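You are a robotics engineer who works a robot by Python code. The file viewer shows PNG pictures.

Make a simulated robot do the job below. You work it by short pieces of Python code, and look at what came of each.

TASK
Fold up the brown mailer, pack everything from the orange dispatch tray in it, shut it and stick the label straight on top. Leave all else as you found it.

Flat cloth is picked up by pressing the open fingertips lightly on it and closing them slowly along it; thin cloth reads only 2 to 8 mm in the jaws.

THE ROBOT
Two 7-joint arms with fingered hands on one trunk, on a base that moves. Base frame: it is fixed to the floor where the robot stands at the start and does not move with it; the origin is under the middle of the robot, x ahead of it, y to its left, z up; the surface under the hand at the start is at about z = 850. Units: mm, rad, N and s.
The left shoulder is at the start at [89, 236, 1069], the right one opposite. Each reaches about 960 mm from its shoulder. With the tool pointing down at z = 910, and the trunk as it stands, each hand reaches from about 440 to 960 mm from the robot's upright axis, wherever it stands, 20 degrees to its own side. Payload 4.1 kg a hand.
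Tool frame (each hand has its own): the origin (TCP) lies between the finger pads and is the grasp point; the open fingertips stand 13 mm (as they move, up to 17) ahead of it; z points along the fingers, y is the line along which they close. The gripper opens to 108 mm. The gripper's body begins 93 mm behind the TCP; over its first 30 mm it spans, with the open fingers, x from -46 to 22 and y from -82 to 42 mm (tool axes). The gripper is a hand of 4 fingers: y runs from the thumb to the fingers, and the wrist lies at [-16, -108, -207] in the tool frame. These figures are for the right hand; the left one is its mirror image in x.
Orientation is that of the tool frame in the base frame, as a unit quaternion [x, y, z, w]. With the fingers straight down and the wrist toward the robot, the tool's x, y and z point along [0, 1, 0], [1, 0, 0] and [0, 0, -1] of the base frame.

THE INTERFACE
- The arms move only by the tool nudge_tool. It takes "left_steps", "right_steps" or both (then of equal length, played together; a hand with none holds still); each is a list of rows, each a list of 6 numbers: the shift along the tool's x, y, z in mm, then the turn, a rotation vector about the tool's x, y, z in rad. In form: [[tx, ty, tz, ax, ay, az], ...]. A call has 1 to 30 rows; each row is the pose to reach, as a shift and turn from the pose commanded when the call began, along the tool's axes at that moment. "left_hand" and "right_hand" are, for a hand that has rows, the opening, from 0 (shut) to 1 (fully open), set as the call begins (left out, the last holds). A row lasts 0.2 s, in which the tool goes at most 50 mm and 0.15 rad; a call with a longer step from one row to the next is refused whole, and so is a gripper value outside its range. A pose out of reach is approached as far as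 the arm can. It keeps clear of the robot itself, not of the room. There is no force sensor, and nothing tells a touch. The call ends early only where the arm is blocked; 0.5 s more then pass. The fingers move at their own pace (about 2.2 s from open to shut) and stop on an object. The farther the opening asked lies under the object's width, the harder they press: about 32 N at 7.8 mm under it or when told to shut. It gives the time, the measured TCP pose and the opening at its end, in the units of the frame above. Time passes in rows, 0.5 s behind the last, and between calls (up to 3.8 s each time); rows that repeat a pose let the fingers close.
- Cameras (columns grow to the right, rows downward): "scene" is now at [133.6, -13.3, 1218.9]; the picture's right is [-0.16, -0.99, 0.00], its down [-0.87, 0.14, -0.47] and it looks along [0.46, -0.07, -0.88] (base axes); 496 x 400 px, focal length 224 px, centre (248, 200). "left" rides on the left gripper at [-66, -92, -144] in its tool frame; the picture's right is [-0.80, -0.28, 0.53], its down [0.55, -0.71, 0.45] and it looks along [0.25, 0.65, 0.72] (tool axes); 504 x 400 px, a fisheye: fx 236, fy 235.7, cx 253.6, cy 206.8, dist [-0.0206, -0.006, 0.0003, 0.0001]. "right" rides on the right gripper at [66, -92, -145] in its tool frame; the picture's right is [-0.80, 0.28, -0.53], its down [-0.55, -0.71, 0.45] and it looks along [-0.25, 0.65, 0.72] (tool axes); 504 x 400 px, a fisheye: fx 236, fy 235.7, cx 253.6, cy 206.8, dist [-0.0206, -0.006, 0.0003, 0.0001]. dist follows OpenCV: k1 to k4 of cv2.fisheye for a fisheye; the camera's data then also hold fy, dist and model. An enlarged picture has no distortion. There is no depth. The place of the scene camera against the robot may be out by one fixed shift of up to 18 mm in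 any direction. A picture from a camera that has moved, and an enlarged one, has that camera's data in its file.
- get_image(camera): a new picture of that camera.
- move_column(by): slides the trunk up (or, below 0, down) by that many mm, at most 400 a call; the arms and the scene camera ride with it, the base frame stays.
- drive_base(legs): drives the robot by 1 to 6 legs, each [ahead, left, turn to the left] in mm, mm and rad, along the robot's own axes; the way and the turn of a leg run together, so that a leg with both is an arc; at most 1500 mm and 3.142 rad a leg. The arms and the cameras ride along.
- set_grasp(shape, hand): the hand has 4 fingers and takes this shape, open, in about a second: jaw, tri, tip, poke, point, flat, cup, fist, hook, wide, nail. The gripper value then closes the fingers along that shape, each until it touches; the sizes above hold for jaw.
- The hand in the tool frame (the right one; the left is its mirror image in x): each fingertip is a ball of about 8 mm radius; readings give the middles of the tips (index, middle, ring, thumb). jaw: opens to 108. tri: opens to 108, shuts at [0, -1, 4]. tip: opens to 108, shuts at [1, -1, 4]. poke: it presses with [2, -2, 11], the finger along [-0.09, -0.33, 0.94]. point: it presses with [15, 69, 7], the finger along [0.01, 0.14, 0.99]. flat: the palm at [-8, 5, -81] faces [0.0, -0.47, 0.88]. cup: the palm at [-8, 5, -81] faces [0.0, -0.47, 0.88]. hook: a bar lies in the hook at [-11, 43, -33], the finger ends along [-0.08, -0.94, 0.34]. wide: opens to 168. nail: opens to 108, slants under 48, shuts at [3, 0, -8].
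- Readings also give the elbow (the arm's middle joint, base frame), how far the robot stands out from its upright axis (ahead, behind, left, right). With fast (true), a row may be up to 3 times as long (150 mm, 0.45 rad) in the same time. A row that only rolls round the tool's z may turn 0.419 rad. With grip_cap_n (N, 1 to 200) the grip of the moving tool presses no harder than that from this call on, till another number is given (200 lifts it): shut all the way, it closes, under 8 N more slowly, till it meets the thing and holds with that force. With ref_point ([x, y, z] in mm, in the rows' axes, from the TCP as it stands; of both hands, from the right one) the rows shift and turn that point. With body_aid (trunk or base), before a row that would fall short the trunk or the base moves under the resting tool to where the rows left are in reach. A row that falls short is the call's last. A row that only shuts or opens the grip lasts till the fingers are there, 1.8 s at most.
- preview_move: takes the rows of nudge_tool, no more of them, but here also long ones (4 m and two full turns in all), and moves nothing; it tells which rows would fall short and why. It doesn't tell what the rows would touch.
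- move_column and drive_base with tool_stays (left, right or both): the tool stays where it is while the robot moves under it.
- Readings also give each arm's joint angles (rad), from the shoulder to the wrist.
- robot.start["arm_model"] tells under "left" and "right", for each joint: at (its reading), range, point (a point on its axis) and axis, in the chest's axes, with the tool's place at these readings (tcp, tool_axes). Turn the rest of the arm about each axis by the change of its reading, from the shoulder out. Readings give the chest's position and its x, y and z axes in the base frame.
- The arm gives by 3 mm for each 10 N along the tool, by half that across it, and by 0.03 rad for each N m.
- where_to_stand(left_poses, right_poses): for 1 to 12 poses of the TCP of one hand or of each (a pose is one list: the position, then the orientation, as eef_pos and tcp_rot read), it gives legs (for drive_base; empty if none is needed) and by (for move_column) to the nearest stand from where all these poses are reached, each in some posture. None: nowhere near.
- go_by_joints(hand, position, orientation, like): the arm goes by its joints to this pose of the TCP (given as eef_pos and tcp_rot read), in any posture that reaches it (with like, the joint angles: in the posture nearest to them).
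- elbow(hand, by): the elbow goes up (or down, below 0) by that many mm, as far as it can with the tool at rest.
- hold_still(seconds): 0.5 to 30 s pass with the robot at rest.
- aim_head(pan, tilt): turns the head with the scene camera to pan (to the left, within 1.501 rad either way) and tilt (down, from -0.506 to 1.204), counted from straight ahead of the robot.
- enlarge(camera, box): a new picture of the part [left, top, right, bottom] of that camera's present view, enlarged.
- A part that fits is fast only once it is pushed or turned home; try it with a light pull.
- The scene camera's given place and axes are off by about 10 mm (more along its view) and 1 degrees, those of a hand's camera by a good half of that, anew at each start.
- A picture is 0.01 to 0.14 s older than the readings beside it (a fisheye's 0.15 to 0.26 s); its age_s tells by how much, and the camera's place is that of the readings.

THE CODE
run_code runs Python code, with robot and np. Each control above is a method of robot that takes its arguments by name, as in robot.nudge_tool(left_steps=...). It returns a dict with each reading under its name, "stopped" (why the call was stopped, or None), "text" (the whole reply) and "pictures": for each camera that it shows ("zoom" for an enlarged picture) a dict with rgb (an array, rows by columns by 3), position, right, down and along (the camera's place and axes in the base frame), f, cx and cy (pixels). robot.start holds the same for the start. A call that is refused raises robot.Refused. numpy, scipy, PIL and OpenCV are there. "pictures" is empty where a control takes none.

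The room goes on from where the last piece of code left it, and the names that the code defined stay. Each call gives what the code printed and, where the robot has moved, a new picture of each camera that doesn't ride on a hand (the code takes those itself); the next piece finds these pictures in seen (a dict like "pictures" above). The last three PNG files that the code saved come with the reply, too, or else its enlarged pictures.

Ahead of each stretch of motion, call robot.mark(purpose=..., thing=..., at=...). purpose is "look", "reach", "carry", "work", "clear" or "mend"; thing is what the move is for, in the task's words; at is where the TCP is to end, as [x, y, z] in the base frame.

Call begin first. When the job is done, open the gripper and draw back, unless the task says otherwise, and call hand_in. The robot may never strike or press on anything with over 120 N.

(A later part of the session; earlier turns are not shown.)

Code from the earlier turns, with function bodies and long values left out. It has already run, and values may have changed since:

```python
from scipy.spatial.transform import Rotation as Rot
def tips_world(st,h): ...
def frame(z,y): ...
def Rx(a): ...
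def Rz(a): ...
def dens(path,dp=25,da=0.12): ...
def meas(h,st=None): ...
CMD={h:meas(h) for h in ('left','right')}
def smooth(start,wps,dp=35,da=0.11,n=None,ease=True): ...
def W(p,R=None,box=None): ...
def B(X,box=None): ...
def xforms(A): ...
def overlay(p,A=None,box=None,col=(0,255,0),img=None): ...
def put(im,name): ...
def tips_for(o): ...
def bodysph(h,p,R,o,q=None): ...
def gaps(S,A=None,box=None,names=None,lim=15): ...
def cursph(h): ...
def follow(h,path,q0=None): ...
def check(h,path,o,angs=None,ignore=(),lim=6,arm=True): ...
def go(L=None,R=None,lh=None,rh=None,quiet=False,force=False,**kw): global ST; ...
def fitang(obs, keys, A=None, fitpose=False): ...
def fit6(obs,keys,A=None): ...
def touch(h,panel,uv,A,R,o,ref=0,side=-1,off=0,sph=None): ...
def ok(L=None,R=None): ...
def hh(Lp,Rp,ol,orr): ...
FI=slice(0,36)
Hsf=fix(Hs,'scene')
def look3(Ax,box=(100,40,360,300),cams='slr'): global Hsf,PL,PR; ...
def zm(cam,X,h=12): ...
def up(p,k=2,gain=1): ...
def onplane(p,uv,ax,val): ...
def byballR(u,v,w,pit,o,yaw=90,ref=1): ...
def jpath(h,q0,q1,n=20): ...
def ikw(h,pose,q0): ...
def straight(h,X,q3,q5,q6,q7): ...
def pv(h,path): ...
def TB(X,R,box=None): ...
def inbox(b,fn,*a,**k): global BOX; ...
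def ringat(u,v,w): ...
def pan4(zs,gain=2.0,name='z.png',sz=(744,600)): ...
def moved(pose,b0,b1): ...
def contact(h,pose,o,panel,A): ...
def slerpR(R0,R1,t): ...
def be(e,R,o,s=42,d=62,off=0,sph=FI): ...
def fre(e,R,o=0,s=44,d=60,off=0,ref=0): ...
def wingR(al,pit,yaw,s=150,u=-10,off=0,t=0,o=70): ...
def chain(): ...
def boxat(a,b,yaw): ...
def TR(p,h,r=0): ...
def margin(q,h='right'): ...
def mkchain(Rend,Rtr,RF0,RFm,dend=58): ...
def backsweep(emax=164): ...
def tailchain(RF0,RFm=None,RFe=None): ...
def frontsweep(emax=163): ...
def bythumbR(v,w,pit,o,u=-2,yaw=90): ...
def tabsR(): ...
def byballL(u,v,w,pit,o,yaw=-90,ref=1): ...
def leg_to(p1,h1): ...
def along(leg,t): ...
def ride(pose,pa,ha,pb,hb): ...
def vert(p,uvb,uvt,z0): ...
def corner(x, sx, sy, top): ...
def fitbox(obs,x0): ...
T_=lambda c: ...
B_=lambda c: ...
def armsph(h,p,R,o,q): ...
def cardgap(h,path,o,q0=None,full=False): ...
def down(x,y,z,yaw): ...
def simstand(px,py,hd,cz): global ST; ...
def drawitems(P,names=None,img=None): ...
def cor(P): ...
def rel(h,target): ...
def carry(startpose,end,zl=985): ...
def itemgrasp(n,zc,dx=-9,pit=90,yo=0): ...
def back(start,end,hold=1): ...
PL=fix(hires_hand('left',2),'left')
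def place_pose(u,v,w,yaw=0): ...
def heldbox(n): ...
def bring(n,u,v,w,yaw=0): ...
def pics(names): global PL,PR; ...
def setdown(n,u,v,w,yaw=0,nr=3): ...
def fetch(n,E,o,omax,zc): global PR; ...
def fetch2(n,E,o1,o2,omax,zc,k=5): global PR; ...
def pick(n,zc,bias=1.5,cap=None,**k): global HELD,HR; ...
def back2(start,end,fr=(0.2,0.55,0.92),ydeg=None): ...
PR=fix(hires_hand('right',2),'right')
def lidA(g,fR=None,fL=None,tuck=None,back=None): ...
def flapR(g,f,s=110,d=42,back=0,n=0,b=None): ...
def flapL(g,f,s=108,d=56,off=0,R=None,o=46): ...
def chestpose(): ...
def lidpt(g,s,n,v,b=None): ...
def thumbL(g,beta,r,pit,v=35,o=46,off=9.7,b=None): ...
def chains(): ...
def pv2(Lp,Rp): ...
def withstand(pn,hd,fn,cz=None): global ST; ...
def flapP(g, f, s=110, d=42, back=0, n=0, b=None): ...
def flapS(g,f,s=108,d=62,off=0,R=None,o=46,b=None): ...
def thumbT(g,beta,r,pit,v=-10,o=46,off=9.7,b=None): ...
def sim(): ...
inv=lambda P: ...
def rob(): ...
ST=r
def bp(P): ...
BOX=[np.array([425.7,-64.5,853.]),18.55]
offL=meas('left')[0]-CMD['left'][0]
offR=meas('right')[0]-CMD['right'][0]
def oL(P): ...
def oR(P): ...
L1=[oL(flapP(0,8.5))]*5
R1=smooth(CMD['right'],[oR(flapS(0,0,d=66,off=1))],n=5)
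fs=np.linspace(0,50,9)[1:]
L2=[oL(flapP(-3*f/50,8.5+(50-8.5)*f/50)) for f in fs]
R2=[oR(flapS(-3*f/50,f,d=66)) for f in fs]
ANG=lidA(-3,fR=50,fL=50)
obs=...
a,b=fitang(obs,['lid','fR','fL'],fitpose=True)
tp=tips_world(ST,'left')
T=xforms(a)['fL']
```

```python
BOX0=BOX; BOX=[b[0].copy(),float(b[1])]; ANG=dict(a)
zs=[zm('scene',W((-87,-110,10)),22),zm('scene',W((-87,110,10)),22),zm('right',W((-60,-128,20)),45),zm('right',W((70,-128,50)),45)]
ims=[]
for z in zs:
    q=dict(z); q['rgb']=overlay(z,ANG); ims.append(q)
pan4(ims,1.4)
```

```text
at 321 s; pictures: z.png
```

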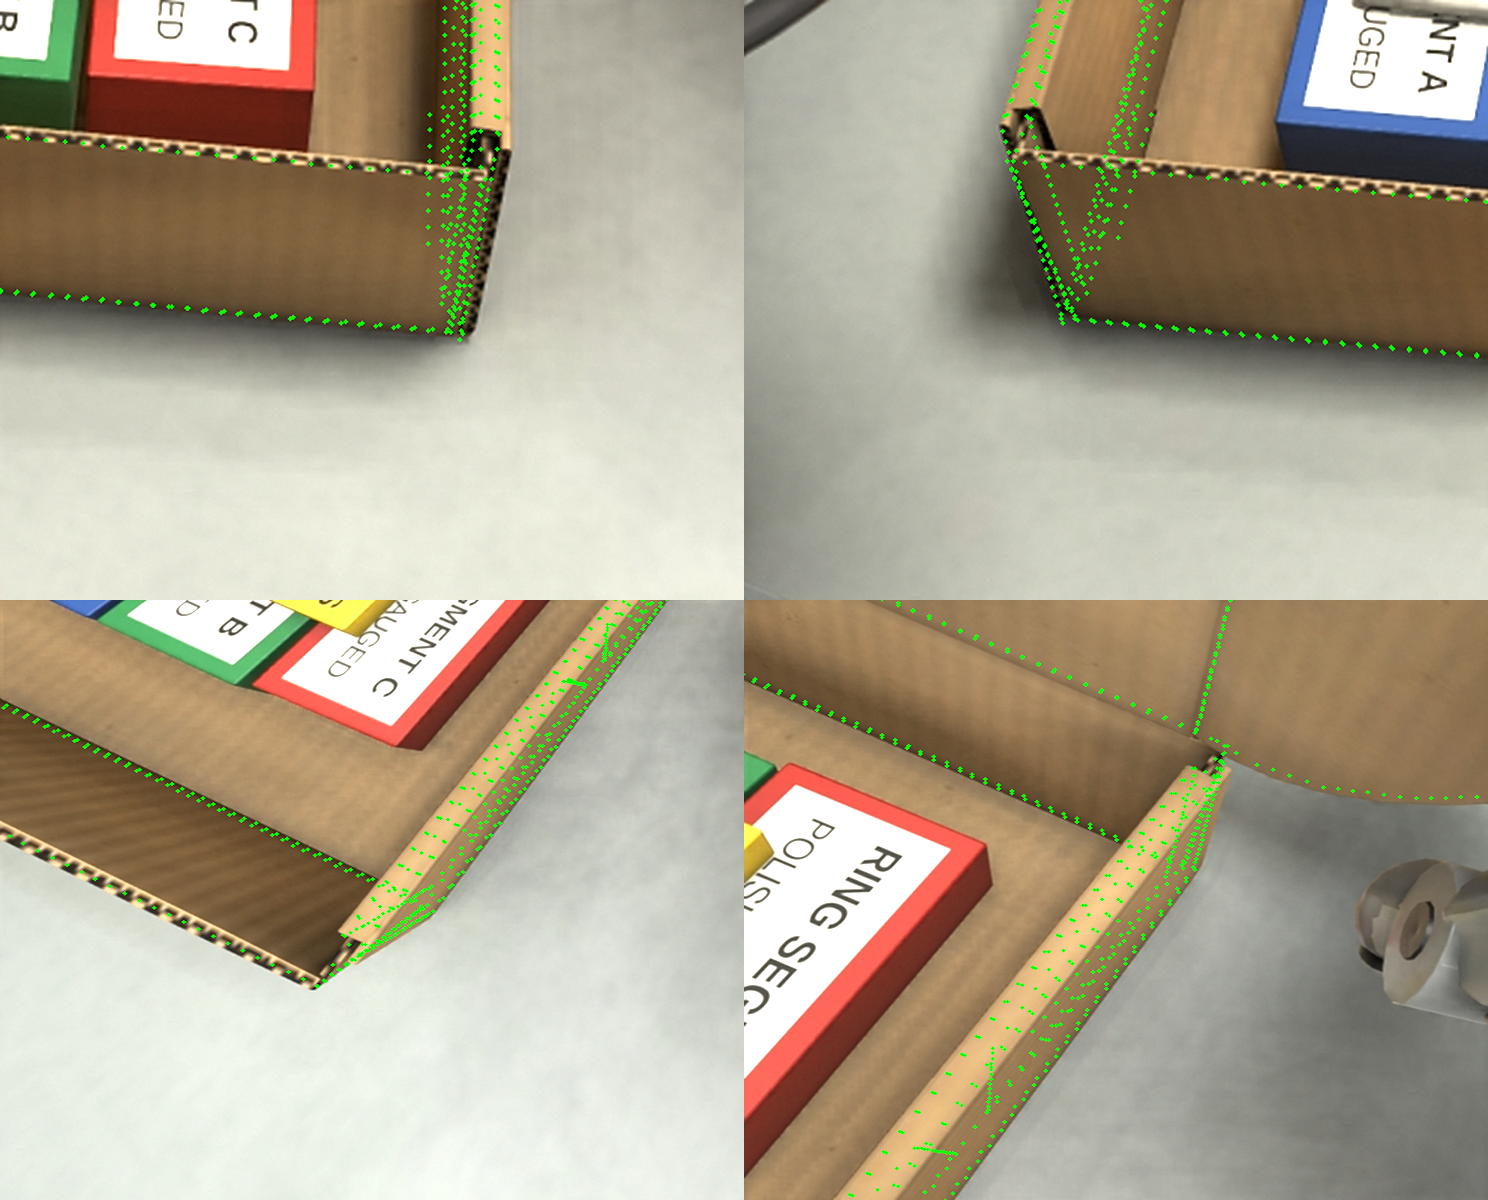

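```python
def flapT(n,g,f,b=None):
    T=xforms(lidA(g,**{n:f},back=b))[n]; return W(T[:3,3],T[:3,:3])
# left grasp in the flap's frame (commanded pose), so later poses keep the same pinch
g0=ANG['lid']+ANG['back']-90
p_,R_=flapT('fL',g0,ANG['fL']); GL=(R_.T@(CMD['left'][0]-p_),R_.T@CMD['left'][1]); print(g0,GL[0].round(1),GL[1].round(2))
def Lf(g,f,b=None,back=0):
    p,R=flapT('fL',g,f,b); Rh=R@GL[1]; return (p+R@GL[0]-Rh[:,2]*back,Rh)
def Rf(g,f,o=0,lean=0,ahead=0,s=112,d=45,tilt=25,b=None,off=0):
    """right hand at the right flap: the middle fingertip keeps its spot on the outer face"""
    p,R=flapT('fR',g,f,b); t=np.radians(tilt)
    R0=frame([-np.cos(t),np.sin(t),0],[0,0,-1]); m0=np.array([169.5+s,-117-d,-0.75])+R0@np.array([-10,8,4.1])
    R1=Rx(-ahead)@R0@Rx(lean*LS)
    tp=tips_for(o)[1].copy(); tp[1]=max(tp[1],8)
    m=m0+R0[:,2]*8.3*np.radians(lean)+np.array([0,0,-off])
    return (p+R@(m-R1@tp),R@R1)
LS=1; P=Rf(0,90,30,35); 
if (Rz(-BOX[1])@P[1])[1,2]<0: LS=-1
for P in (Rf(g0,14.3),Rf(g0,70),Rf(g0,93,30,35,5),Rf(38,93,30,35,5)): print(bp(P),(Rz(-BOX[1])@P[1]).round(2).tolist(),'wrist',B(P[0]+P[1]@np.array([-16,-108,-207])).round())
R1=smooth(CMD['right'],[Rf(g0,14.3)],n=5)
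fs=np.linspace(14.3,70,9)[1:]; R2=[Rf(g0,f) for f in fs]; L2=[Lf(g0,50.2)]*8
k=np.linspace(0,1,9)[1:]
R3=[Rf(g0,70+23*x,min(30,30*x*2),35*x,5*x) for x in k]; L3=[Lf(g0,50.2+42.8*x) for x in k]
gs=np.linspace(g0,38,8)[1:]; R4=[Rf(g,93,30,35,5) for g in gs]; L4=[Lf(g,93) for g in gs]
Lall=[CMD['left']]*5+L2+L3+L4; Rall=R1+R2+R3+R4
print(ok(Lall,Rall)); hh(Lall,Rall,0,20)
angs=[lidA(g0,fR=14.3,fL=50)]*5+[lidA(g0,fR=f,fL=50) for f in fs]+[lidA(g0,fR=70+23*x,fL=50+43*x) for x in k]+[lidA(g,fR=93,fL=93) for g in gs]
qs=check('right',Rall,[37,28,19,10,0]+[0]*8+[min(30,60*x) for x in k]+[30]*7,angs=angs,lim=25)
for q,e in qs[::2]: print(q.round(2),round(e,1))
check('left',Lall,0,angs=angs,ignore=('fL',),lim=25)
print(cardgap('right',Rall,20))
```

```text
-1.744836649412676 [281.4 159.   -1.5] [[-0.63 -0.02 -0.78]
 [ 0.77  0.09 -0.63]
 [ 0.08 -1.   -0.04]]
[  87.3 -160.6  193.7] [[0.24, 0.97, 0.08], [0.88, -0.25, 0.41], [0.42, -0.03, -0.91]] wrist [ -37. -233.  378.]
[  56.1 -132.4  194.7] [[0.86, 0.34, 0.37], [0.31, -0.94, 0.14], [0.4, -0.01, -0.92]] wrist [-71. -66. 379.]
[  52.4 -107.2  201. ] [[0.91, 0.11, 0.4], [-0.13, -0.84, 0.52], [0.4, -0.52, -0.75]] wrist [ -57. -121.  407.]
[ -22.8 -107.2  146.6] [[0.45, 0.42, 0.79], [-0.13, -0.84, 0.52], [0.89, -0.33, -0.32]] wrist [-239. -121.  236.]
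OK
hand-hand [195. 188. 182. 176. 173. 160. 147. 134. 122. 110. 100.  91.  78.  70.  55.  37.  29.  26.  20.   9.  -3.   1.   6.  13.  19.   9.  -1. -13.]
right 28 rows; tight: {'fR': (-6.9, 0, 0), 'sR': (22.0, 25, 27), 'pR': (22.0, 25, 27), 'tR': (22.1, 24, 27)} | q end [ 1.72  0.29 -2.24  2.02 -2.6   1.61  1.23] elbow y -620.0 -306.0
[ 1.35  1.1  -1.48  1.74 -2.09  0.73 -1.77] 0.0
[ 1.33  1.06 -1.43  1.74 -2.19  0.82 -1.53] 0.0
[ 1.33  1.03 -1.42  1.73 -2.25  0.89 -1.36] 0.0
[ 1.39  0.97 -1.48  1.8  -2.34  1.13 -1.02] 0.0
[ 1.54  0.86 -1.65  1.8  -2.28  1.29 -0.69] 0.0
[ 1.57  0.76 -1.66  1.74 -2.2   1.47 -0.48] 0.0
[ 1.66  0.63 -1.76  1.62 -2.03  1.55 -0.27] 0.0
[ 1.64  0.67 -1.72  1.61 -1.96  1.48 -0.24] 0.0
[ 1.62  0.7  -1.68  1.62 -1.92  1.4  -0.18] 0.0
[ 1.59  0.76 -1.65  1.64 -1.9   1.32 -0.12] 0.0
[ 1.55  0.81 -1.62  1.68 -1.91  1.24 -0.03] 0.0
[ 1.56  0.78 -1.69  1.88 -2.19  1.29  0.3 ] 0.0
[ 1.69  0.64 -1.94  2.02 -2.41  1.34  0.73] 0.0
[ 1.71  0.43 -2.13  2.05 -2.58  1.52  1.06] 0.0
left 28 rows; tight: {'lid': (24.8, 0, 0), 'sL': (24.4, 25, 27), 'pL': (24.2, 24, 27), 'tL': (24.3, 24, 27)} | q end [ 0.03 -0.15 -0.49  1.63 -1.36 -1.2   2.81] elbow y -83.0 170.0
[ 97.  98. 100. 102. 104. 115. 125. 134. 139. 142. 144. 148. 154. 154. 156. 158. 160. 159. 158. 157. 156. 152. 147. 143. 139. 136. 134. 132.]
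at 321 s; pictures: scene
```

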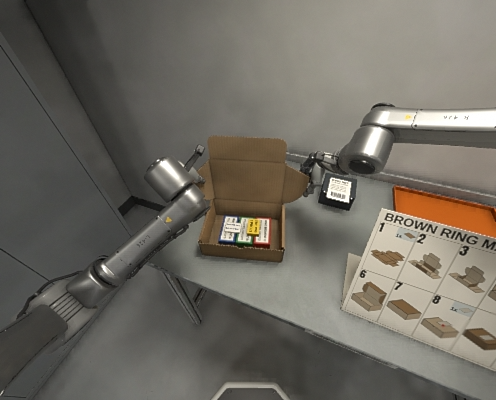

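```python
def Rh(g,f,Rw,o,sd,b=None,off=0):
    """right hand with world orientation Rw; middle fingertip over (s,d) of the flap, fingers just touching the outer face"""
    A=lidA(g,fR=f,back=b); return W(*touch('right','fR',(169.5+sd[0],-117-sd[1]),A,Rz(-BOX[1])@Rw,o,ref=1,off=off,sph=FI))
ql={}
qq=follow('left',Lall)
for g,i in ((g0,20),(gs[3],24),(38,27)): ql[g]=bodysph('left',*Lall[i],0,qq[i][0])
res=[]
q70=qs[12][0]
for lean in (35,45,55):
  for ahead in (5,-10,-25,-40):
    for tilt in (10,25):
        Rw=Rf(g0,93,30,lean,ahead,tilt=tilt)[1]; out=[]; q=q70
        pp=dens([Rall[12],Rh(g0,93,Rw,30,(108,55))],40,0.25); q=follow('right',pp,q70)[-1][0]
        for g in ql:
            P=Rh(g,93,Rw,30,(108,55)); q,e=follow('right',[P,P],q)[-1]
            S2=bodysph('right',*P,30,q); S1=ql[g]
            d=(np.linalg.norm(S1[:,None,:3]-S2[None,:,:3],axis=2)-S1[:,None,3]-S2[None,:,3]).min()
            A=lidA(g,fR=93,fL=93); gp=gaps(S2,A,names=['lid','tuck','sR','pR'],lim=99); nf=[i for i in range(len(S2)) if i not in FI]
            gf=gaps(S2[nf],A,names=['fR'],lim=99)['fR'][0]
            out.append((round(d),round(min(v[0] for v in gp.values())),round(gf),round(e)))
        print(lean,ahead,tilt,out,q.round(1))
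```

```text
Traceback (most recent call last):
  File "code234", line 18, in <module>
    A=lidA(g,fR=93,fL=93); gp=gaps(S2,A,names=['lid','tuck','sR','pR'],lim=99); nf=[i for i in range(len(S2)) if i not in FI]
                                                                                                                 ^^^^^^^^^^^
TypeError: argument of type 'slice' is not iterable
at 321 s; pictures: none, as the robot has not moved
```

```python
print(FI)
for lean in (35,45,55):
  for ahead in (5,-10,-25,-40):
    for tilt in (10,25):
        Rw=Rf(g0,93,30,lean,ahead,tilt=tilt)[1]; out=[]
        pp=dens([Rall[12],Rh(g0,93,Rw,30,(108,55))],40,0.25); q=follow('right',pp,q70)[-1][0]
        for g in ql:
            P=Rh(g,93,Rw,30,(108,55)); q,e=follow('right',[P,P],q)[-1]
            S2=bodysph('right',*P,30,q); S1=ql[g]
            d=(np.linalg.norm(S1[:,None,:3]-S2[None,:,:3],axis=2)-S1[:,None,3]-S2[None,:,3]).min()
            A=lidA(g,fR=93,fL=93); gp=gaps(S2,A,names=['lid','tuck','sR','pR'],lim=999)
            gf=gaps(S2[FI.stop:],A,names=['fR'],lim=999)['fR'][0]
            out.append((round(d),round(min(v[0] for v in gp.values())),round(gf),round(e)))
        print(lean,ahead,tilt,out,q.round(1))
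```

```text
slice(0, 36, None)
35 5 10 [(27, 29, 10, 0), (93, 3, 7, 0), (113, -15, -2, 0)] [ 1.4  0.8 -1.6  1.7 -1.7  1.2 -0.1]
35 5 25 [(-2, 30, 13, 0), (65, 27, 11, 0), (90, -3, 8, 0)] [ 1.5  0.8 -1.7  1.9 -2.   1.3  0.2]
35 -10 10 [(38, 29, 9, 0), (105, 5, 6, 0), (125, -11, -1, 0)] [ 1.4  0.8 -1.6  1.7 -1.7  1.2 -0.4]
35 -10 25 [(18, 30, 9, 0), (81, 28, 7, 0), (113, 4, 4, 0)] [ 1.4  0.9 -1.6  1.9 -2.1  1.2 -0.1]
35 -25 10 [(50, 29, 4, 0), (99, 9, 2, 0), (131, -7, -3, 0)] [ 1.4  0.9 -1.6  1.7 -1.7  1.1 -0.7]
35 -25 25 [(40, 31, 2, 0), (90, 29, 2, 0), (126, 12, 0, 0)] [ 1.4  0.9 -1.6  1.9 -2.1  1.  -0.4]
35 -40 10 [(51, 28, -1, 0), (93, 13, -2, 0), (126, 0, -5, 0)] [ 1.4  0.9 -1.6  1.7 -1.7  1.1 -1. ]
35 -40 25 [(46, 30, -1, 0), (89, 27, -3, 0), (122, 20, -4, 0)] [ 1.4  1.  -1.6  1.9 -2.   0.9 -0.8]
45 5 10 [(43, 29, 6, 0), (107, 10, 0, 0), (130, -8, -8, 0)] [ 1.4  0.9 -1.5  1.8 -1.8  1.1 -0.2]
45 5 25 [(20, 30, 8, 0), (78, 28, 6, 0), (116, 6, 1, 0)] [ 1.4  0.9 -1.6  1.9 -2.1  1.1  0.2]
45 -10 10 [(59, 29, 4, 0), (107, 12, 0, 0), (135, -5, -9, 0)] [ 1.3  0.9 -1.5  1.7 -1.7  1.  -0.5]
45 -10 25 [(43, 30, 4, 0), (96, 28, 3, 0), (133, 11, -2, 0)] [ 1.3  1.  -1.6  1.9 -2.1  1.  -0.2]
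45 -25 10 [(62, 29, 1, 0), (101, 15, -2, 0), (135, -1, -10, 0)] [ 1.3  1.  -1.5  1.7 -1.6  1.  -0.9]
45 -25 25 [(52, 30, 0, 0), (95, 29, 0, 0), (129, 18, -5, 0)] [ 1.3  1.  -1.6  1.9 -1.9  0.8 -0.6]
45 -40 10 [(63, 27, -4, 0), (97, 19, -4, 0), (131, 4, -9, 0)] [ 1.3  1.  -1.5  1.6 -1.5  1.  -1.3]
45 -40 25 [(60, 28, -3, 0), (92, 27, -3, 0), (127, 23, -6, 0)] [ 1.3  1.1 -1.6  1.8 -1.7  0.7 -1.1]
55 5 10 [(61, 29, 2, 0), (108, 18, -5, 0), (131, 1, -10, 0)] [ 1.3  1.  -1.5  1.8 -1.7  0.9 -0.3]
55 5 25 [(43, 30, 5, 0), (92, 28, 2, 0), (131, 15, -4, 0)] [ 1.3  1.  -1.5  2.  -2.2  0.9  0.1]
55 -10 10 [(69, 29, 1, 0), (109, 19, -4, 0), (135, 3, -10, 0)] [ 1.2  1.  -1.5  1.7 -1.6  0.9 -0.7]
55 -10 25 [(56, 30, 2, 0), (100, 28, -1, 0), (135, 17, -5, 0)] [ 1.2  1.1 -1.5  1.9 -2.   0.8 -0.4]
55 -25 10 [(70, 29, -2, 0), (104, 21, -6, 0), (140, 7, -9, 0)] [ 1.2  1.  -1.5  1.6 -1.4  0.9 -1.1]
55 -25 25 [(63, 30, -2, 0), (97, 28, -4, 0), (133, 21, -6, 0)] [ 1.2  1.1 -1.5  1.8 -1.7  0.7 -1. ]
55 -40 10 [(69, 27, -3, 0), (101, 22, -6, 0), (137, 10, -9, 0)] [ 1.2  1.  -1.5  1.5 -1.3  1.  -1.5]
55 -40 25 [(66, 27, 1, 0), (96, 27, 0, 0), (132, 26, -4, 0)] [ 1.1  1.1 -1.5  1.7 -1.4  0.7 -1.5]
at 321 s; pictures: none, as the robot has not moved
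```

```python
offR=np.array([1.0,0,0.8])
R1=smooth(CMD['right'],[oR(Rf(g0,14.3))],n=5,ease=False)
R2=[oR(Rf(g0,f)) for f in fs]
R3=[oR(Rf(g0,70+23*x,min(46,46*x*1.6),50*x,0,tilt=25)) for x in k]
print(ok([CMD['left']]*13+L3,R1+R2+R3)); hh([CMD['left']]*13+L3,R1+R2+R3,0,30)
for x,P in zip(k,R3):
    o=min(46,46*x*1.6); S=bodysph('right',*P,o); A=lidA(g0,fR=70+23*x); print(round(x,2),gaps(S[:36],A,names=['fR'],lim=99),gaps(S[36:],A,names=['fR'],lim=99))
robot.mark(purpose='work',thing='right lid flap of the mailer',at=R2[-1][0].round().tolist())
go(None,R1+[R1[-1]],rh=0.0)
go(None,R2)
ANG=lidA(g0,fR=70,fL=50)
for h in ('left','right'): print(h,'off',(B(meas(h)[0])-B(CMD[h][0])).round(1), Rot.from_matrix(meas(h)[1]@CMD[h][1].T).as_rotvec(degrees=True).round(1))
look3(ANG,(130,60,370,300),'slr')
```

```text
OK
hand-hand [193. 187. 182. 177. 173. 160. 147. 134. 121. 110.  99.  90.  77.  77.  69.  58.  56.  54.  48.  40.  32.]
0.12 {'fR': (-1.6, 0)} {'fR': (4.4, 0)}
0.25 {'fR': (-1.5, 0)} {'fR': (13.4, 0)}
0.38 {'fR': (-1.5, 0)} {'fR': (19.2, 3)}
0.5 {'fR': (-1.5, 0)} {'fR': (22.5, 3)}
0.62 {'fR': (-1.5, 0)} {'fR': (26.0, 3)}
0.75 {'fR': (-1.4, 0)} {'fR': (22.0, 3)}
0.88 {'fR': (-1.4, 0)} {'fR': (17.9, 2)}
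1.0 {'fR': (-1.4, 0)} {'fR': (14.0, 2)}
t 323.4 chest z 1334.9
left tcp [ 447.8   94.4 1044. ] dev [ 3.7 -0.8 -3.3] rot dev [ 0.004 -0.004 -0.004] open 0.0 q [ 0.53  0.45 -0.64  1.94 -0.02 -1.55  1.92] elb [  -2.  171. 1046.]
right tcp [ 533.4 -195.8 1045.5] dev [ 0.6  1.4 -0.4] rot dev [0.001 0.004 0.001] open 16.9 q [ 1.3   1.04 -1.4   1.74 -2.26  0.9  -1.37] elb [ 361. -603. 1346.]
t 325.7 chest z 1335.6
left tcp [ 446.    95.7 1046.2] dev [ 1.9  0.5 -1.1] rot dev [ 0.004 -0.002 -0.002] open 0.0 q [ 0.53  0.45 -0.64  1.94 -0.02 -1.55  1.92] elb [  -2.  171. 1047.]
right tcp [ 496.1 -176.9 1046.8] dev [ 0.1 -0.1 -0.1] rot dev [-0.001 -0.001  0.001] open 11.1 q [ 1.37  0.66 -1.37  1.67 -2.3   1.81 -0.44] elb [ 383. -461. 1322.]
left off [ 1.9  0.  -1.1] [ 0.2 -0.1 -0.1]
right off [ 0.1 -0.1 -0.1] [-0.1 -0.1  0.1]
at 326 s; pictures: scene, s.png, l.png, r.png
```

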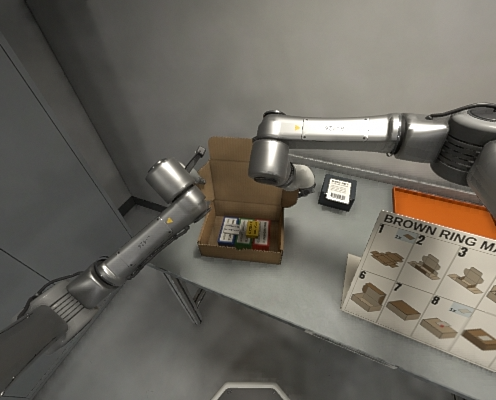

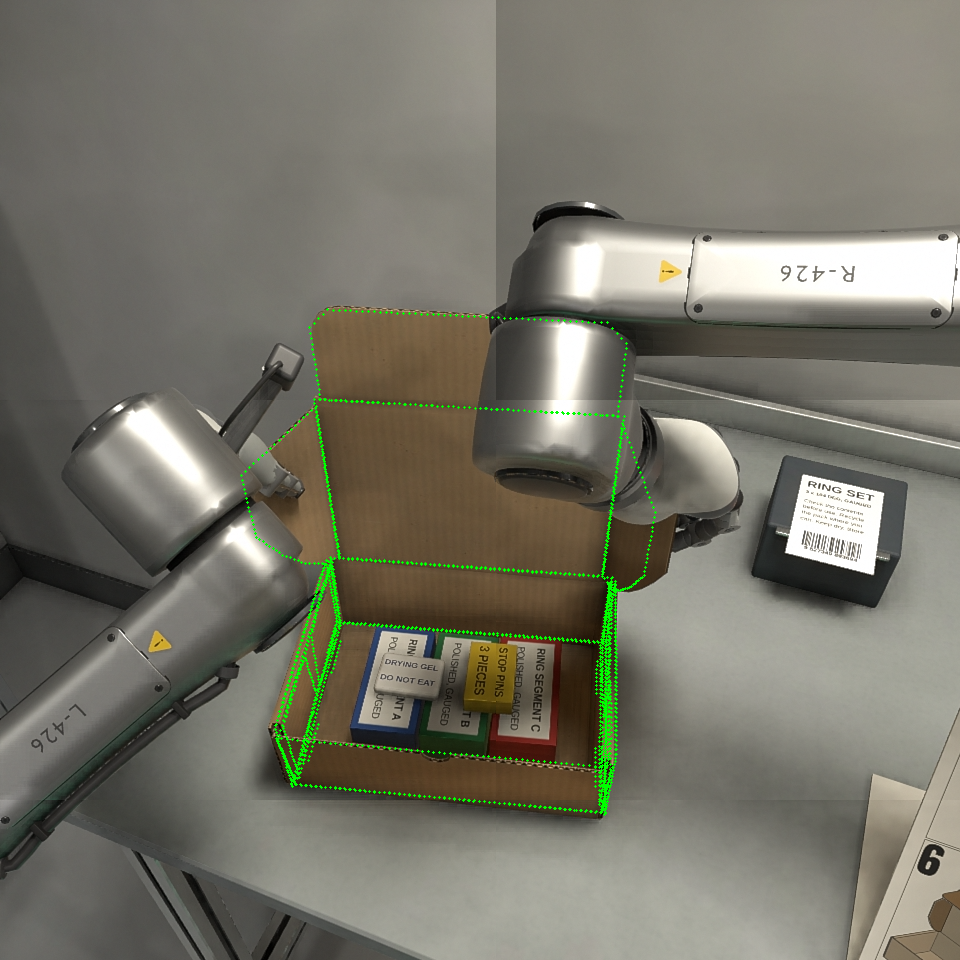

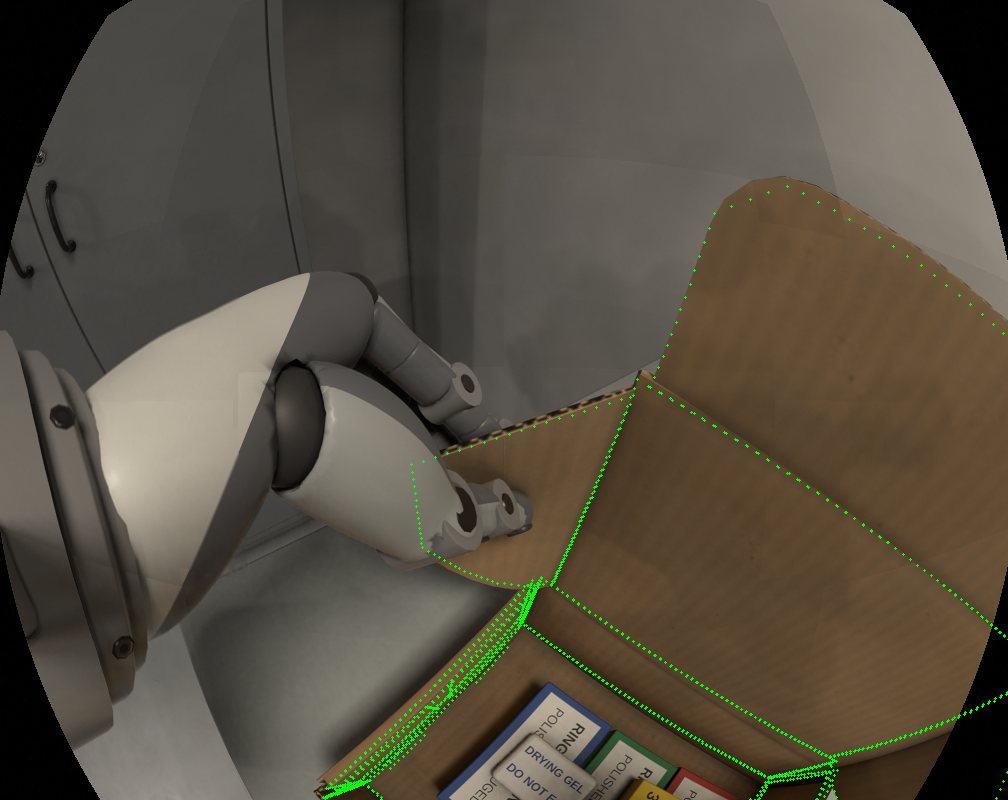

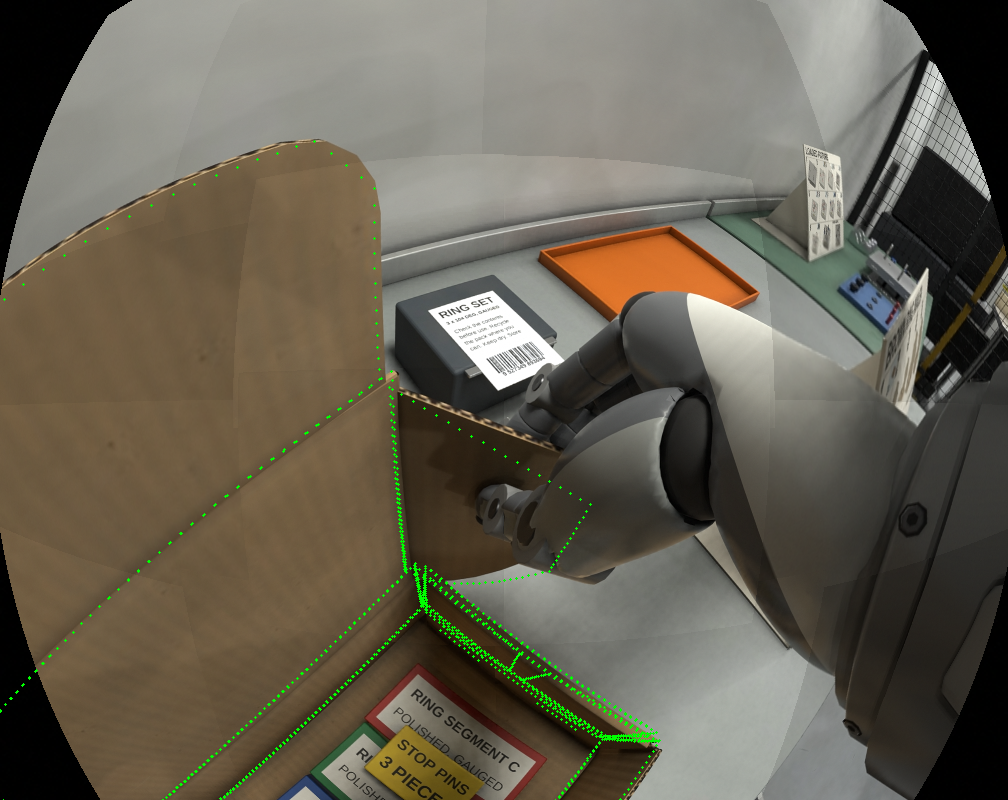

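```python
print(ST['right_fingertips'],ST['left_fingertips'])
obs=[(PL,'lid',(339,117),(641,371)),(PL,'lid',(169.5,117),(555,585)),
     (PR,'lid',(339,-117),(396,372)),(PR,'fR',(332,-117),(399,391)),(PR,'lid',(169.5,-117),(405,569)),
     (Hsf,'lid',(339,117),(318,398)),(Hsf,'fR',(243,-190),(667,574)),(Hsf,'fR',(306,-190),(676,513)),
     (Hsf,'base',(-87,128),(291,784)),(Hsf,'base',(-87,-128),(605,818))]
a,b=fitang(obs,['lid','fR'],fitpose=True); print(B(b[0]).round(1))
for P,nm in ((Hsf,'s'),(PR,'r')): put(overlay(P,a,b),nm+'.png')
tp=tips_world(ST,'right'); T=xforms(a)['fR']; print('R tips in flap frame',((B(tp,b)-T[:3,3])@T[:3,:3]).round(1))
tp=tips_world(ST,'left'); T=xforms(a)['fL']; print('L tips in flap frame',((B(tp,b)-T[:3,3])@T[:3,:3]).round(1))
```

```text
[[7.4, 13.4, 2.5], [-10.3, 19.1, 2.1], [-26.9, 21.6, -1.3], [3.3, 0.9, -0.2]] [[-8.5, 4.1, 3.3], [10.8, 5.3, 4.0], [26.4, 5.9, -0.1], [-1.4, -7.6, 3.5]]
{'lid': np.float64(4.0), 'fR': np.float64(56.7)} [412.2 -59.7 853. ] 12.26 res [ 1.  7.  0. -3.  1.  1. -2. -2.  3.  4. -2. -0. -3. -2.  1. -3. -1. -2. -2. -3.]
[0.2 0.9 0. ]
R tips in flap frame [[ 281.7 -154.8   -5.8]
 [ 274.6 -171.9   -7.9]
 [ 270.7 -188.5   -6.8]
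 [ 282.4 -156.9    7.4]]
L tips in flap frame [[283.2 151.1  -6.5]
 [270.5 165.6  -5.9]
 [263.8 180.3  -4.8]
 [278.7 155.1   5.8]]
at 326 s; pictures: s.png, r.png
```

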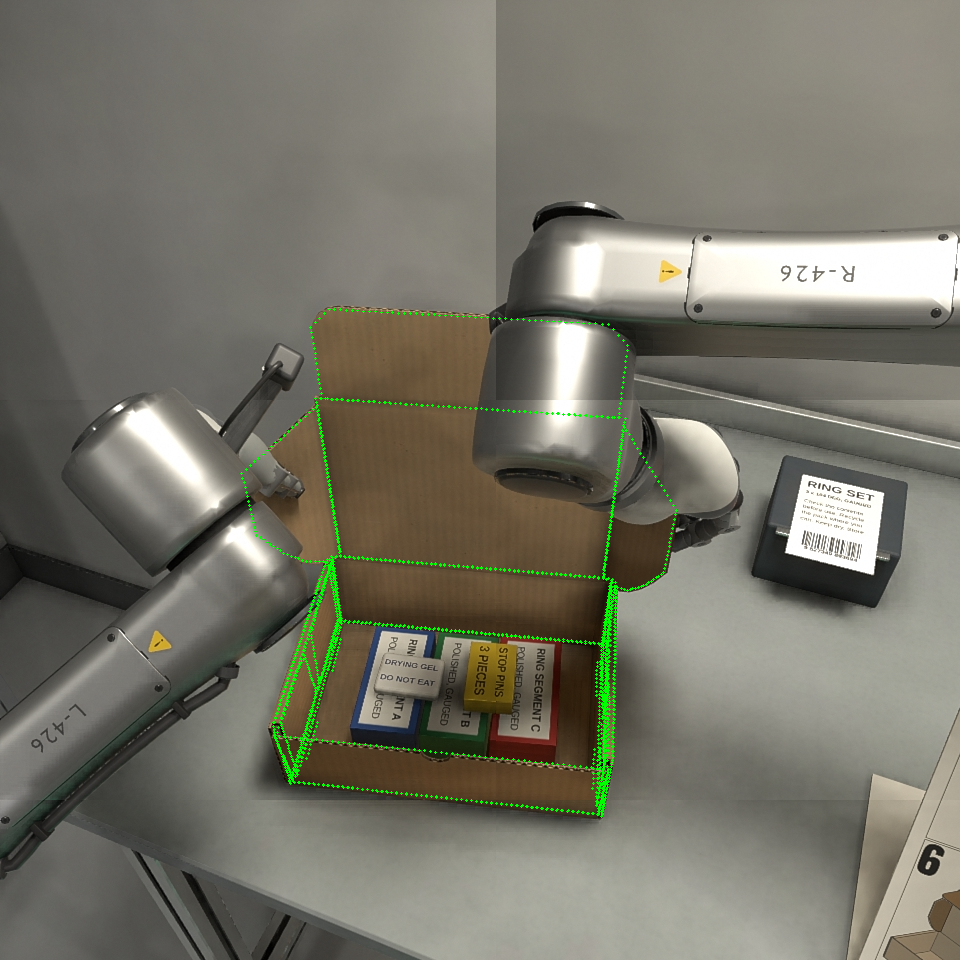

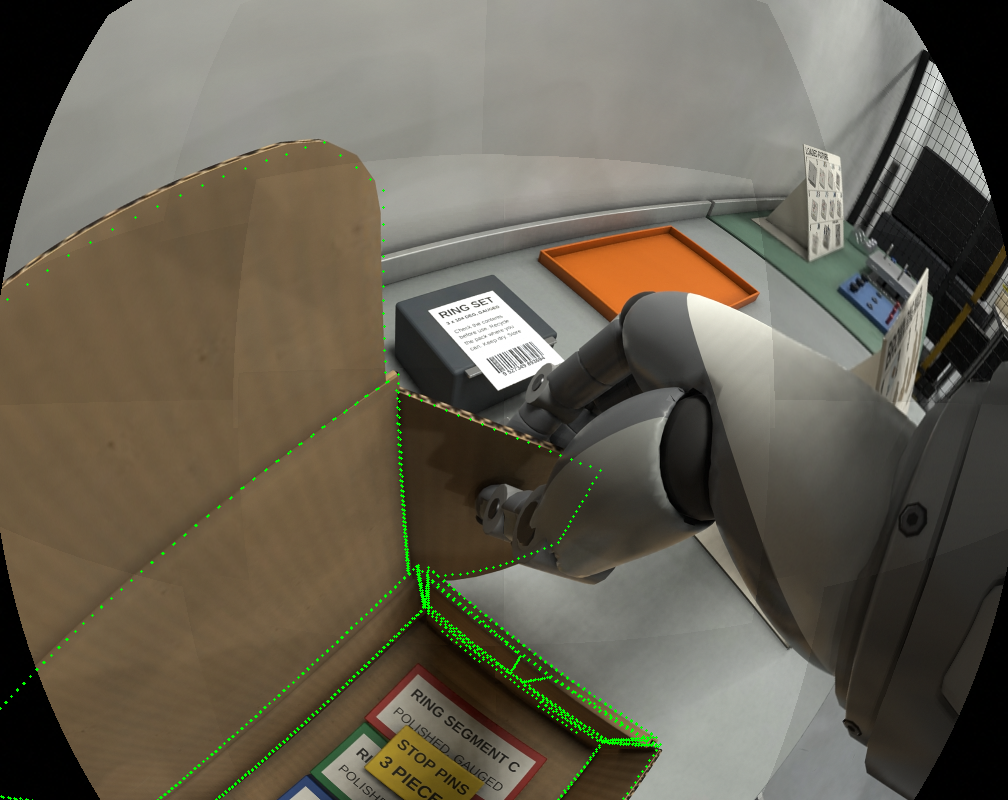

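```python
BOX=[b[0].copy(),float(b[1])]; ANG=dict(a,fL=49); g0=ANG['lid']+ANG['back']-90
p_,R_=flapT('fL',g0,49); GL=(R_.T@(CMD['left'][0]-p_),R_.T@CMD['left'][1]); print(g0,GL[0].round(1))
offR=np.zeros(3)
k=np.linspace(0,1,11)[1:]
oo=[min(46,22+24*x*3) for x in k]
R3=[Rf(g0,57+36*x,o,52*x,13*(1-x)+1*x,d=47) for x,o in zip(k,oo)]; L3=[Lf(g0,49+44*min(1,x*1.1)) for x in k]
print([bp(P).tolist() for P in [CMD['right']]+R3[:3]])
print(ok(L3,R3)); hh(L3,R3,0,46)
check('right',R3,oo,angs=[lidA(g0,fR=57+36*x) for x in k],lim=25)
robot.mark(purpose='work',thing='lid flaps of the mailer',at=R3[-1][0].round().tolist())
go(L3,R3,rh=46/168)
ANG=lidA(g0,fR=93,fL=93)
for h in ('left','right'): print(h,'off',(B(meas(h)[0])-B(CMD[h][0])).round(1), Rot.from_matrix(meas(h)[1]@CMD[h][1].T).as_rotvec(degrees=True).round(1),ST[h+'_fingertips'])
look3(ANG,(130,60,370,300),'slr')
```

```text
-1.539546435649612 [281.5 160.7   0.6]
[[57.0, -132.2, 193.9], [54.7, -128.4, 195.6], [52.0, -122.7, 197.4], [49.6, -117.3, 199.6]]
OK
hand-hand [77. 69. 57. 51. 52. 49. 42. 33. 24. 29.]
right 10 rows; tight: {'fR': (-4.4, 24, 0)} | q end [ 1.3   0.98 -1.38  1.78 -1.97  1.   -0.25] elbow y -582.0 -459.0
t 328.2 chest z 1334.6
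left tcp [ 443.4   62.8 1044.9] dev [ 2.1  0.2 -2.6] rot dev [ 0.004  0.001 -0.002] open 0.0 q [ 0.64 -0.   -0.57  1.55 -0.58 -2.01  2.27] elb [  75.   13. 1040.]
right tcp [ 480.3 -154.8 1062. ] dev [ 0.8 -0.6  0.6] rot dev [-0.004 -0.002 -0.   ] open 47.7 q [ 1.06  0.92 -1.02  1.8  -2.08  1.23 -0.36] elb [ 351. -590. 1263.]
left off [ 2.1 -0.3 -2.6] [ 0.2  0.1 -0.1] [[-8.5, 4.1, 3.3], [11.0, 5.0, 3.3], [26.9, 5.2, -0.7], [0.3, -9.3, 2.9]]
right off [ 0.7 -0.7  0.6] [-0.3 -0.1 -0. ] [[8.5, 29.7, 4.9], [-9.0, 33.8, 5.0], [-28.1, 37.1, -0.5], [-3.1, -30.7, 2.8]]
at 328 s; pictures: scene, s.png, l.png, r.png
```

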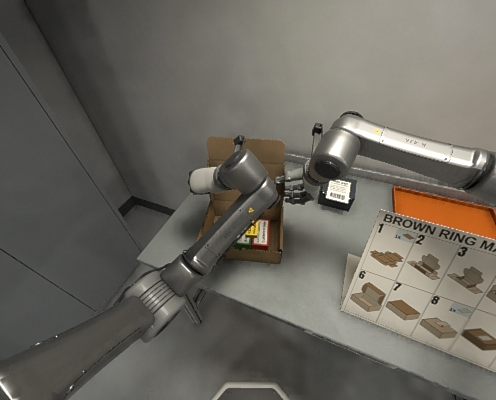

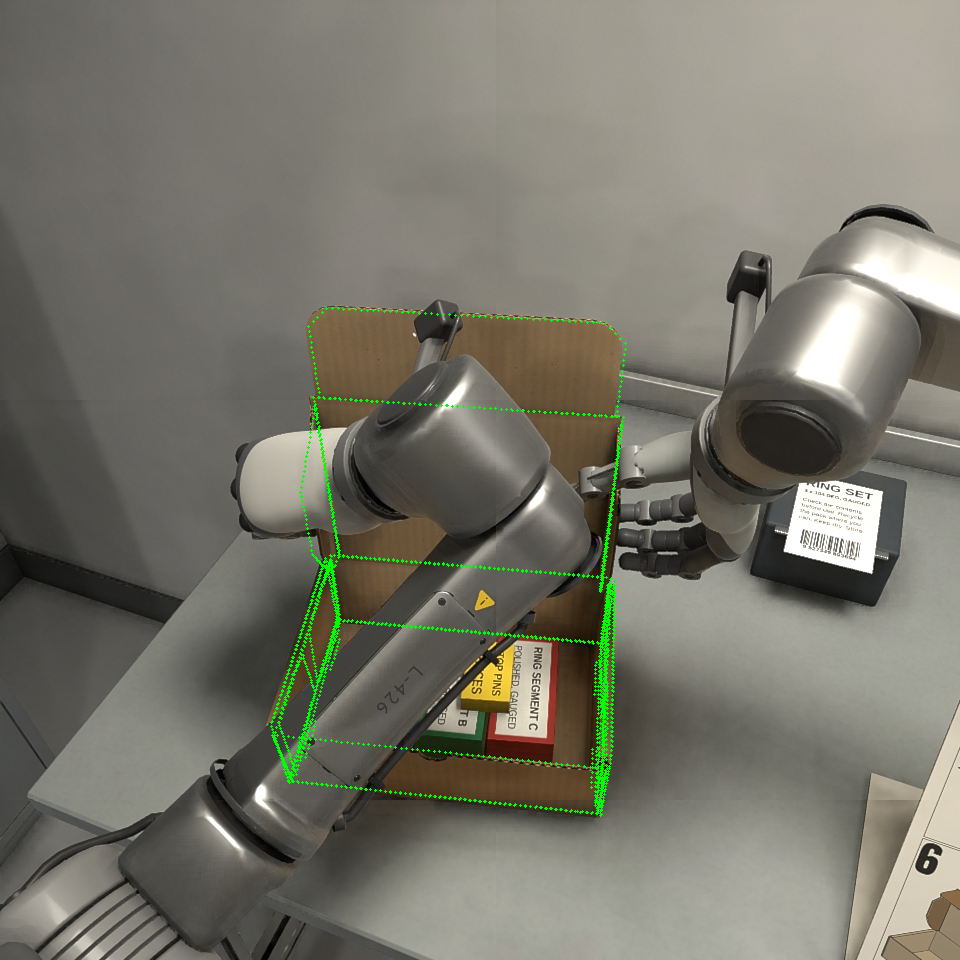

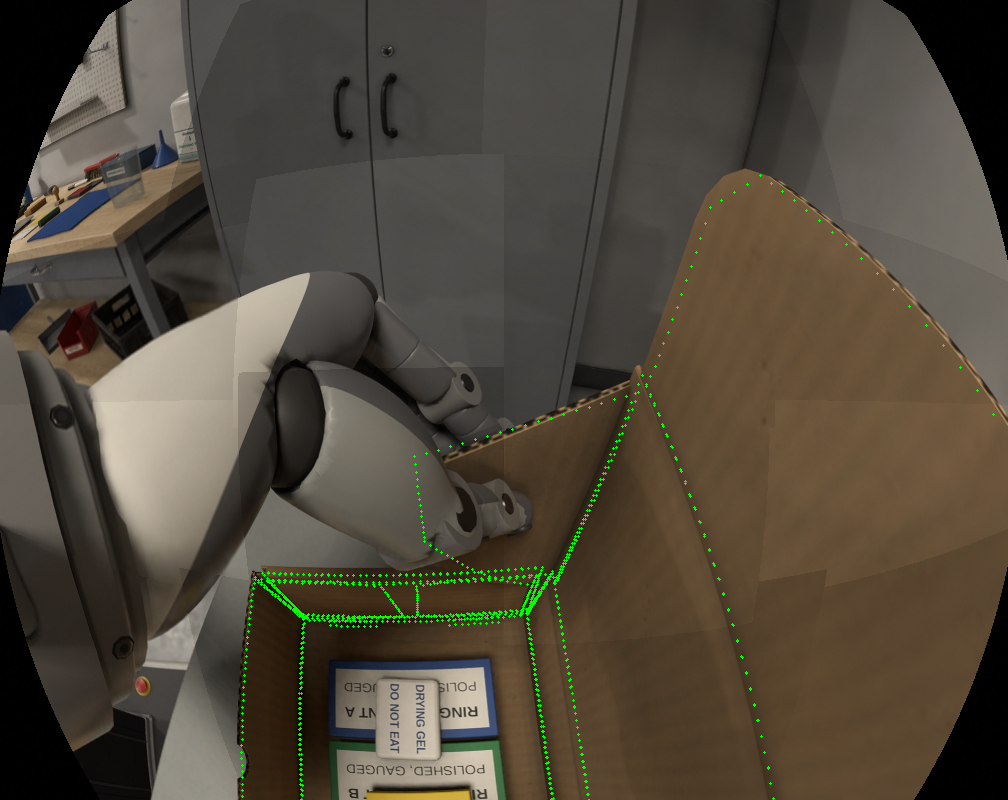

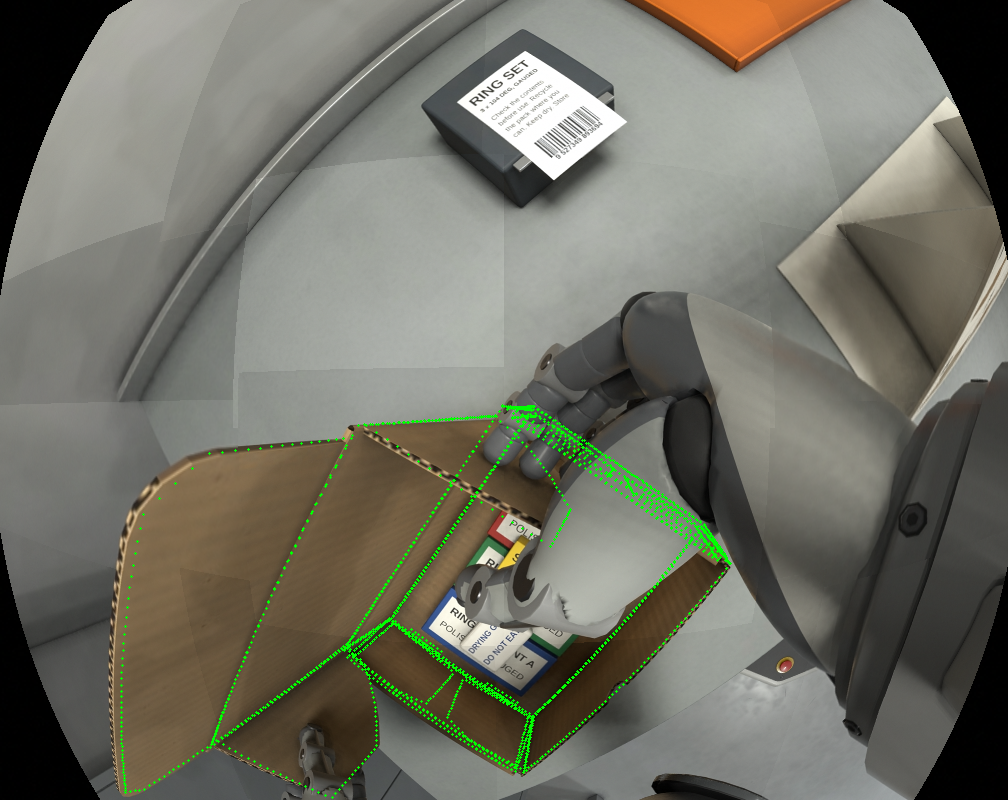

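```python
PRlab1=PR; ZLab1=zm('right',np.array([672,-340,927.]),55)
zs=[zm('left',W((60,119,92)),40),zm('right',W((70,-119,100)),40),zm('scene',W((60,-119,120)),28),ZLab1]
pan4(zs,1.5)
tp=tips_world(ST,'right'); T=xforms(ANG)['fR']; print('R tips in flap frame',((B(tp)-T[:3,3])@T[:3,:3]).round(1))
tp=tips_world(ST,'left'); T=xforms(ANG)['fL']; print('L tips in flap frame',((B(tp)-T[:3,3])@T[:3,:3]).round(1))
tm=np.array(ST['right_fingertips'][1]); pm=CMD['right'][0]+CMD['right'][1]@tm
p_,R_=flapT('fR',g0,93); MR=R_.T@(pm-p_); RR0=CMD['right'][1]
def Rl(g,frac=0.45,f=93,b=None):
    p,R=flapT('fR',g,f,b); ax=R[:,2]*0+Rz(BOX[1])@np.array([0,-1,0.])
    Rw=Rot.from_rotvec(ax*np.radians((g-g0)*frac)).as_matrix()@RR0
    return (p+R@MR-Rw@tm,Rw)
gs=np.linspace(g0,38,9)[1:]; R4=[Rl(g) for g in gs]; L4=[Lf(g,93) for g in gs]
print(ok(L4,R4)); hh(L4,R4,0,46)
angs=[lidA(g,fR=93,fL=93) for g in gs]
check('right',R4,46,angs=angs,lim=25); check('left',L4,0,angs=angs,lim=40,ignore=('fL',)); print(cardgap('right',R4,46))
print([gaps(bodysph('right',*P,46)[36:],A,names=['fR'],lim=99) for P,A in zip(R4,angs)])
print([lidA(g)['back'] for g in gs])
```

```text
R tips in flap frame [[ 275.5 -150.8   -8.7]
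 [ 265.1 -165.3  -10.9]
 [ 257.7 -183.   -17. ]
 [ 314.7 -181.3   27.6]]
L tips in flap frame [[281.6 150.4  -4.2]
 [269.3 165.6  -3. ]
 [262.4 180.3  -1.2]
 [276.6 155.8  10.1]]
OK
hand-hand [ 36.  43.  51.  60.  71.  82.  92. 100.]
right 8 rows; tight: {'fR': (-1.1, 12, 0), 'lid': (23.2, 0, 7)} | q end [ 1.09  0.93 -1.37  2.13 -2.67  1.2   0.17] elbow y -605.0 -596.0
left 8 rows; tight: {'lid': (26.3, 0, 0), 'eFL': (25.9, 26, 7), 'sL': (23.2, 26, 7), 'pL': (23.1, 25, 7), 'tL': (23.2, 25, 7), 'front': (33.8, 55, 7)} | q end [ 0.04 -0.16 -0.49  1.62 -1.35 -1.21  2.82] elbow y -85.0 -48.0
[91. 91. 94. 97. 99. 98. 93. 86.]
[{'fR': (13.7, 2)}, {'fR': (13.5, 2)}, {'fR': (13.2, 2)}, {'fR': (12.9, 2)}, {'fR': (12.4, 2)}, {'fR': (11.9, 2)}, {'fR': (11.3, 2)}, {'fR': (10.6, 2)}]
[85.4280627824018, 86.7760018654353, 88.12394094846881, 89.47188003150232, 90.5, 90.5, 90.5, 90.5]
at 328 s; pictures: scene, z.png
```

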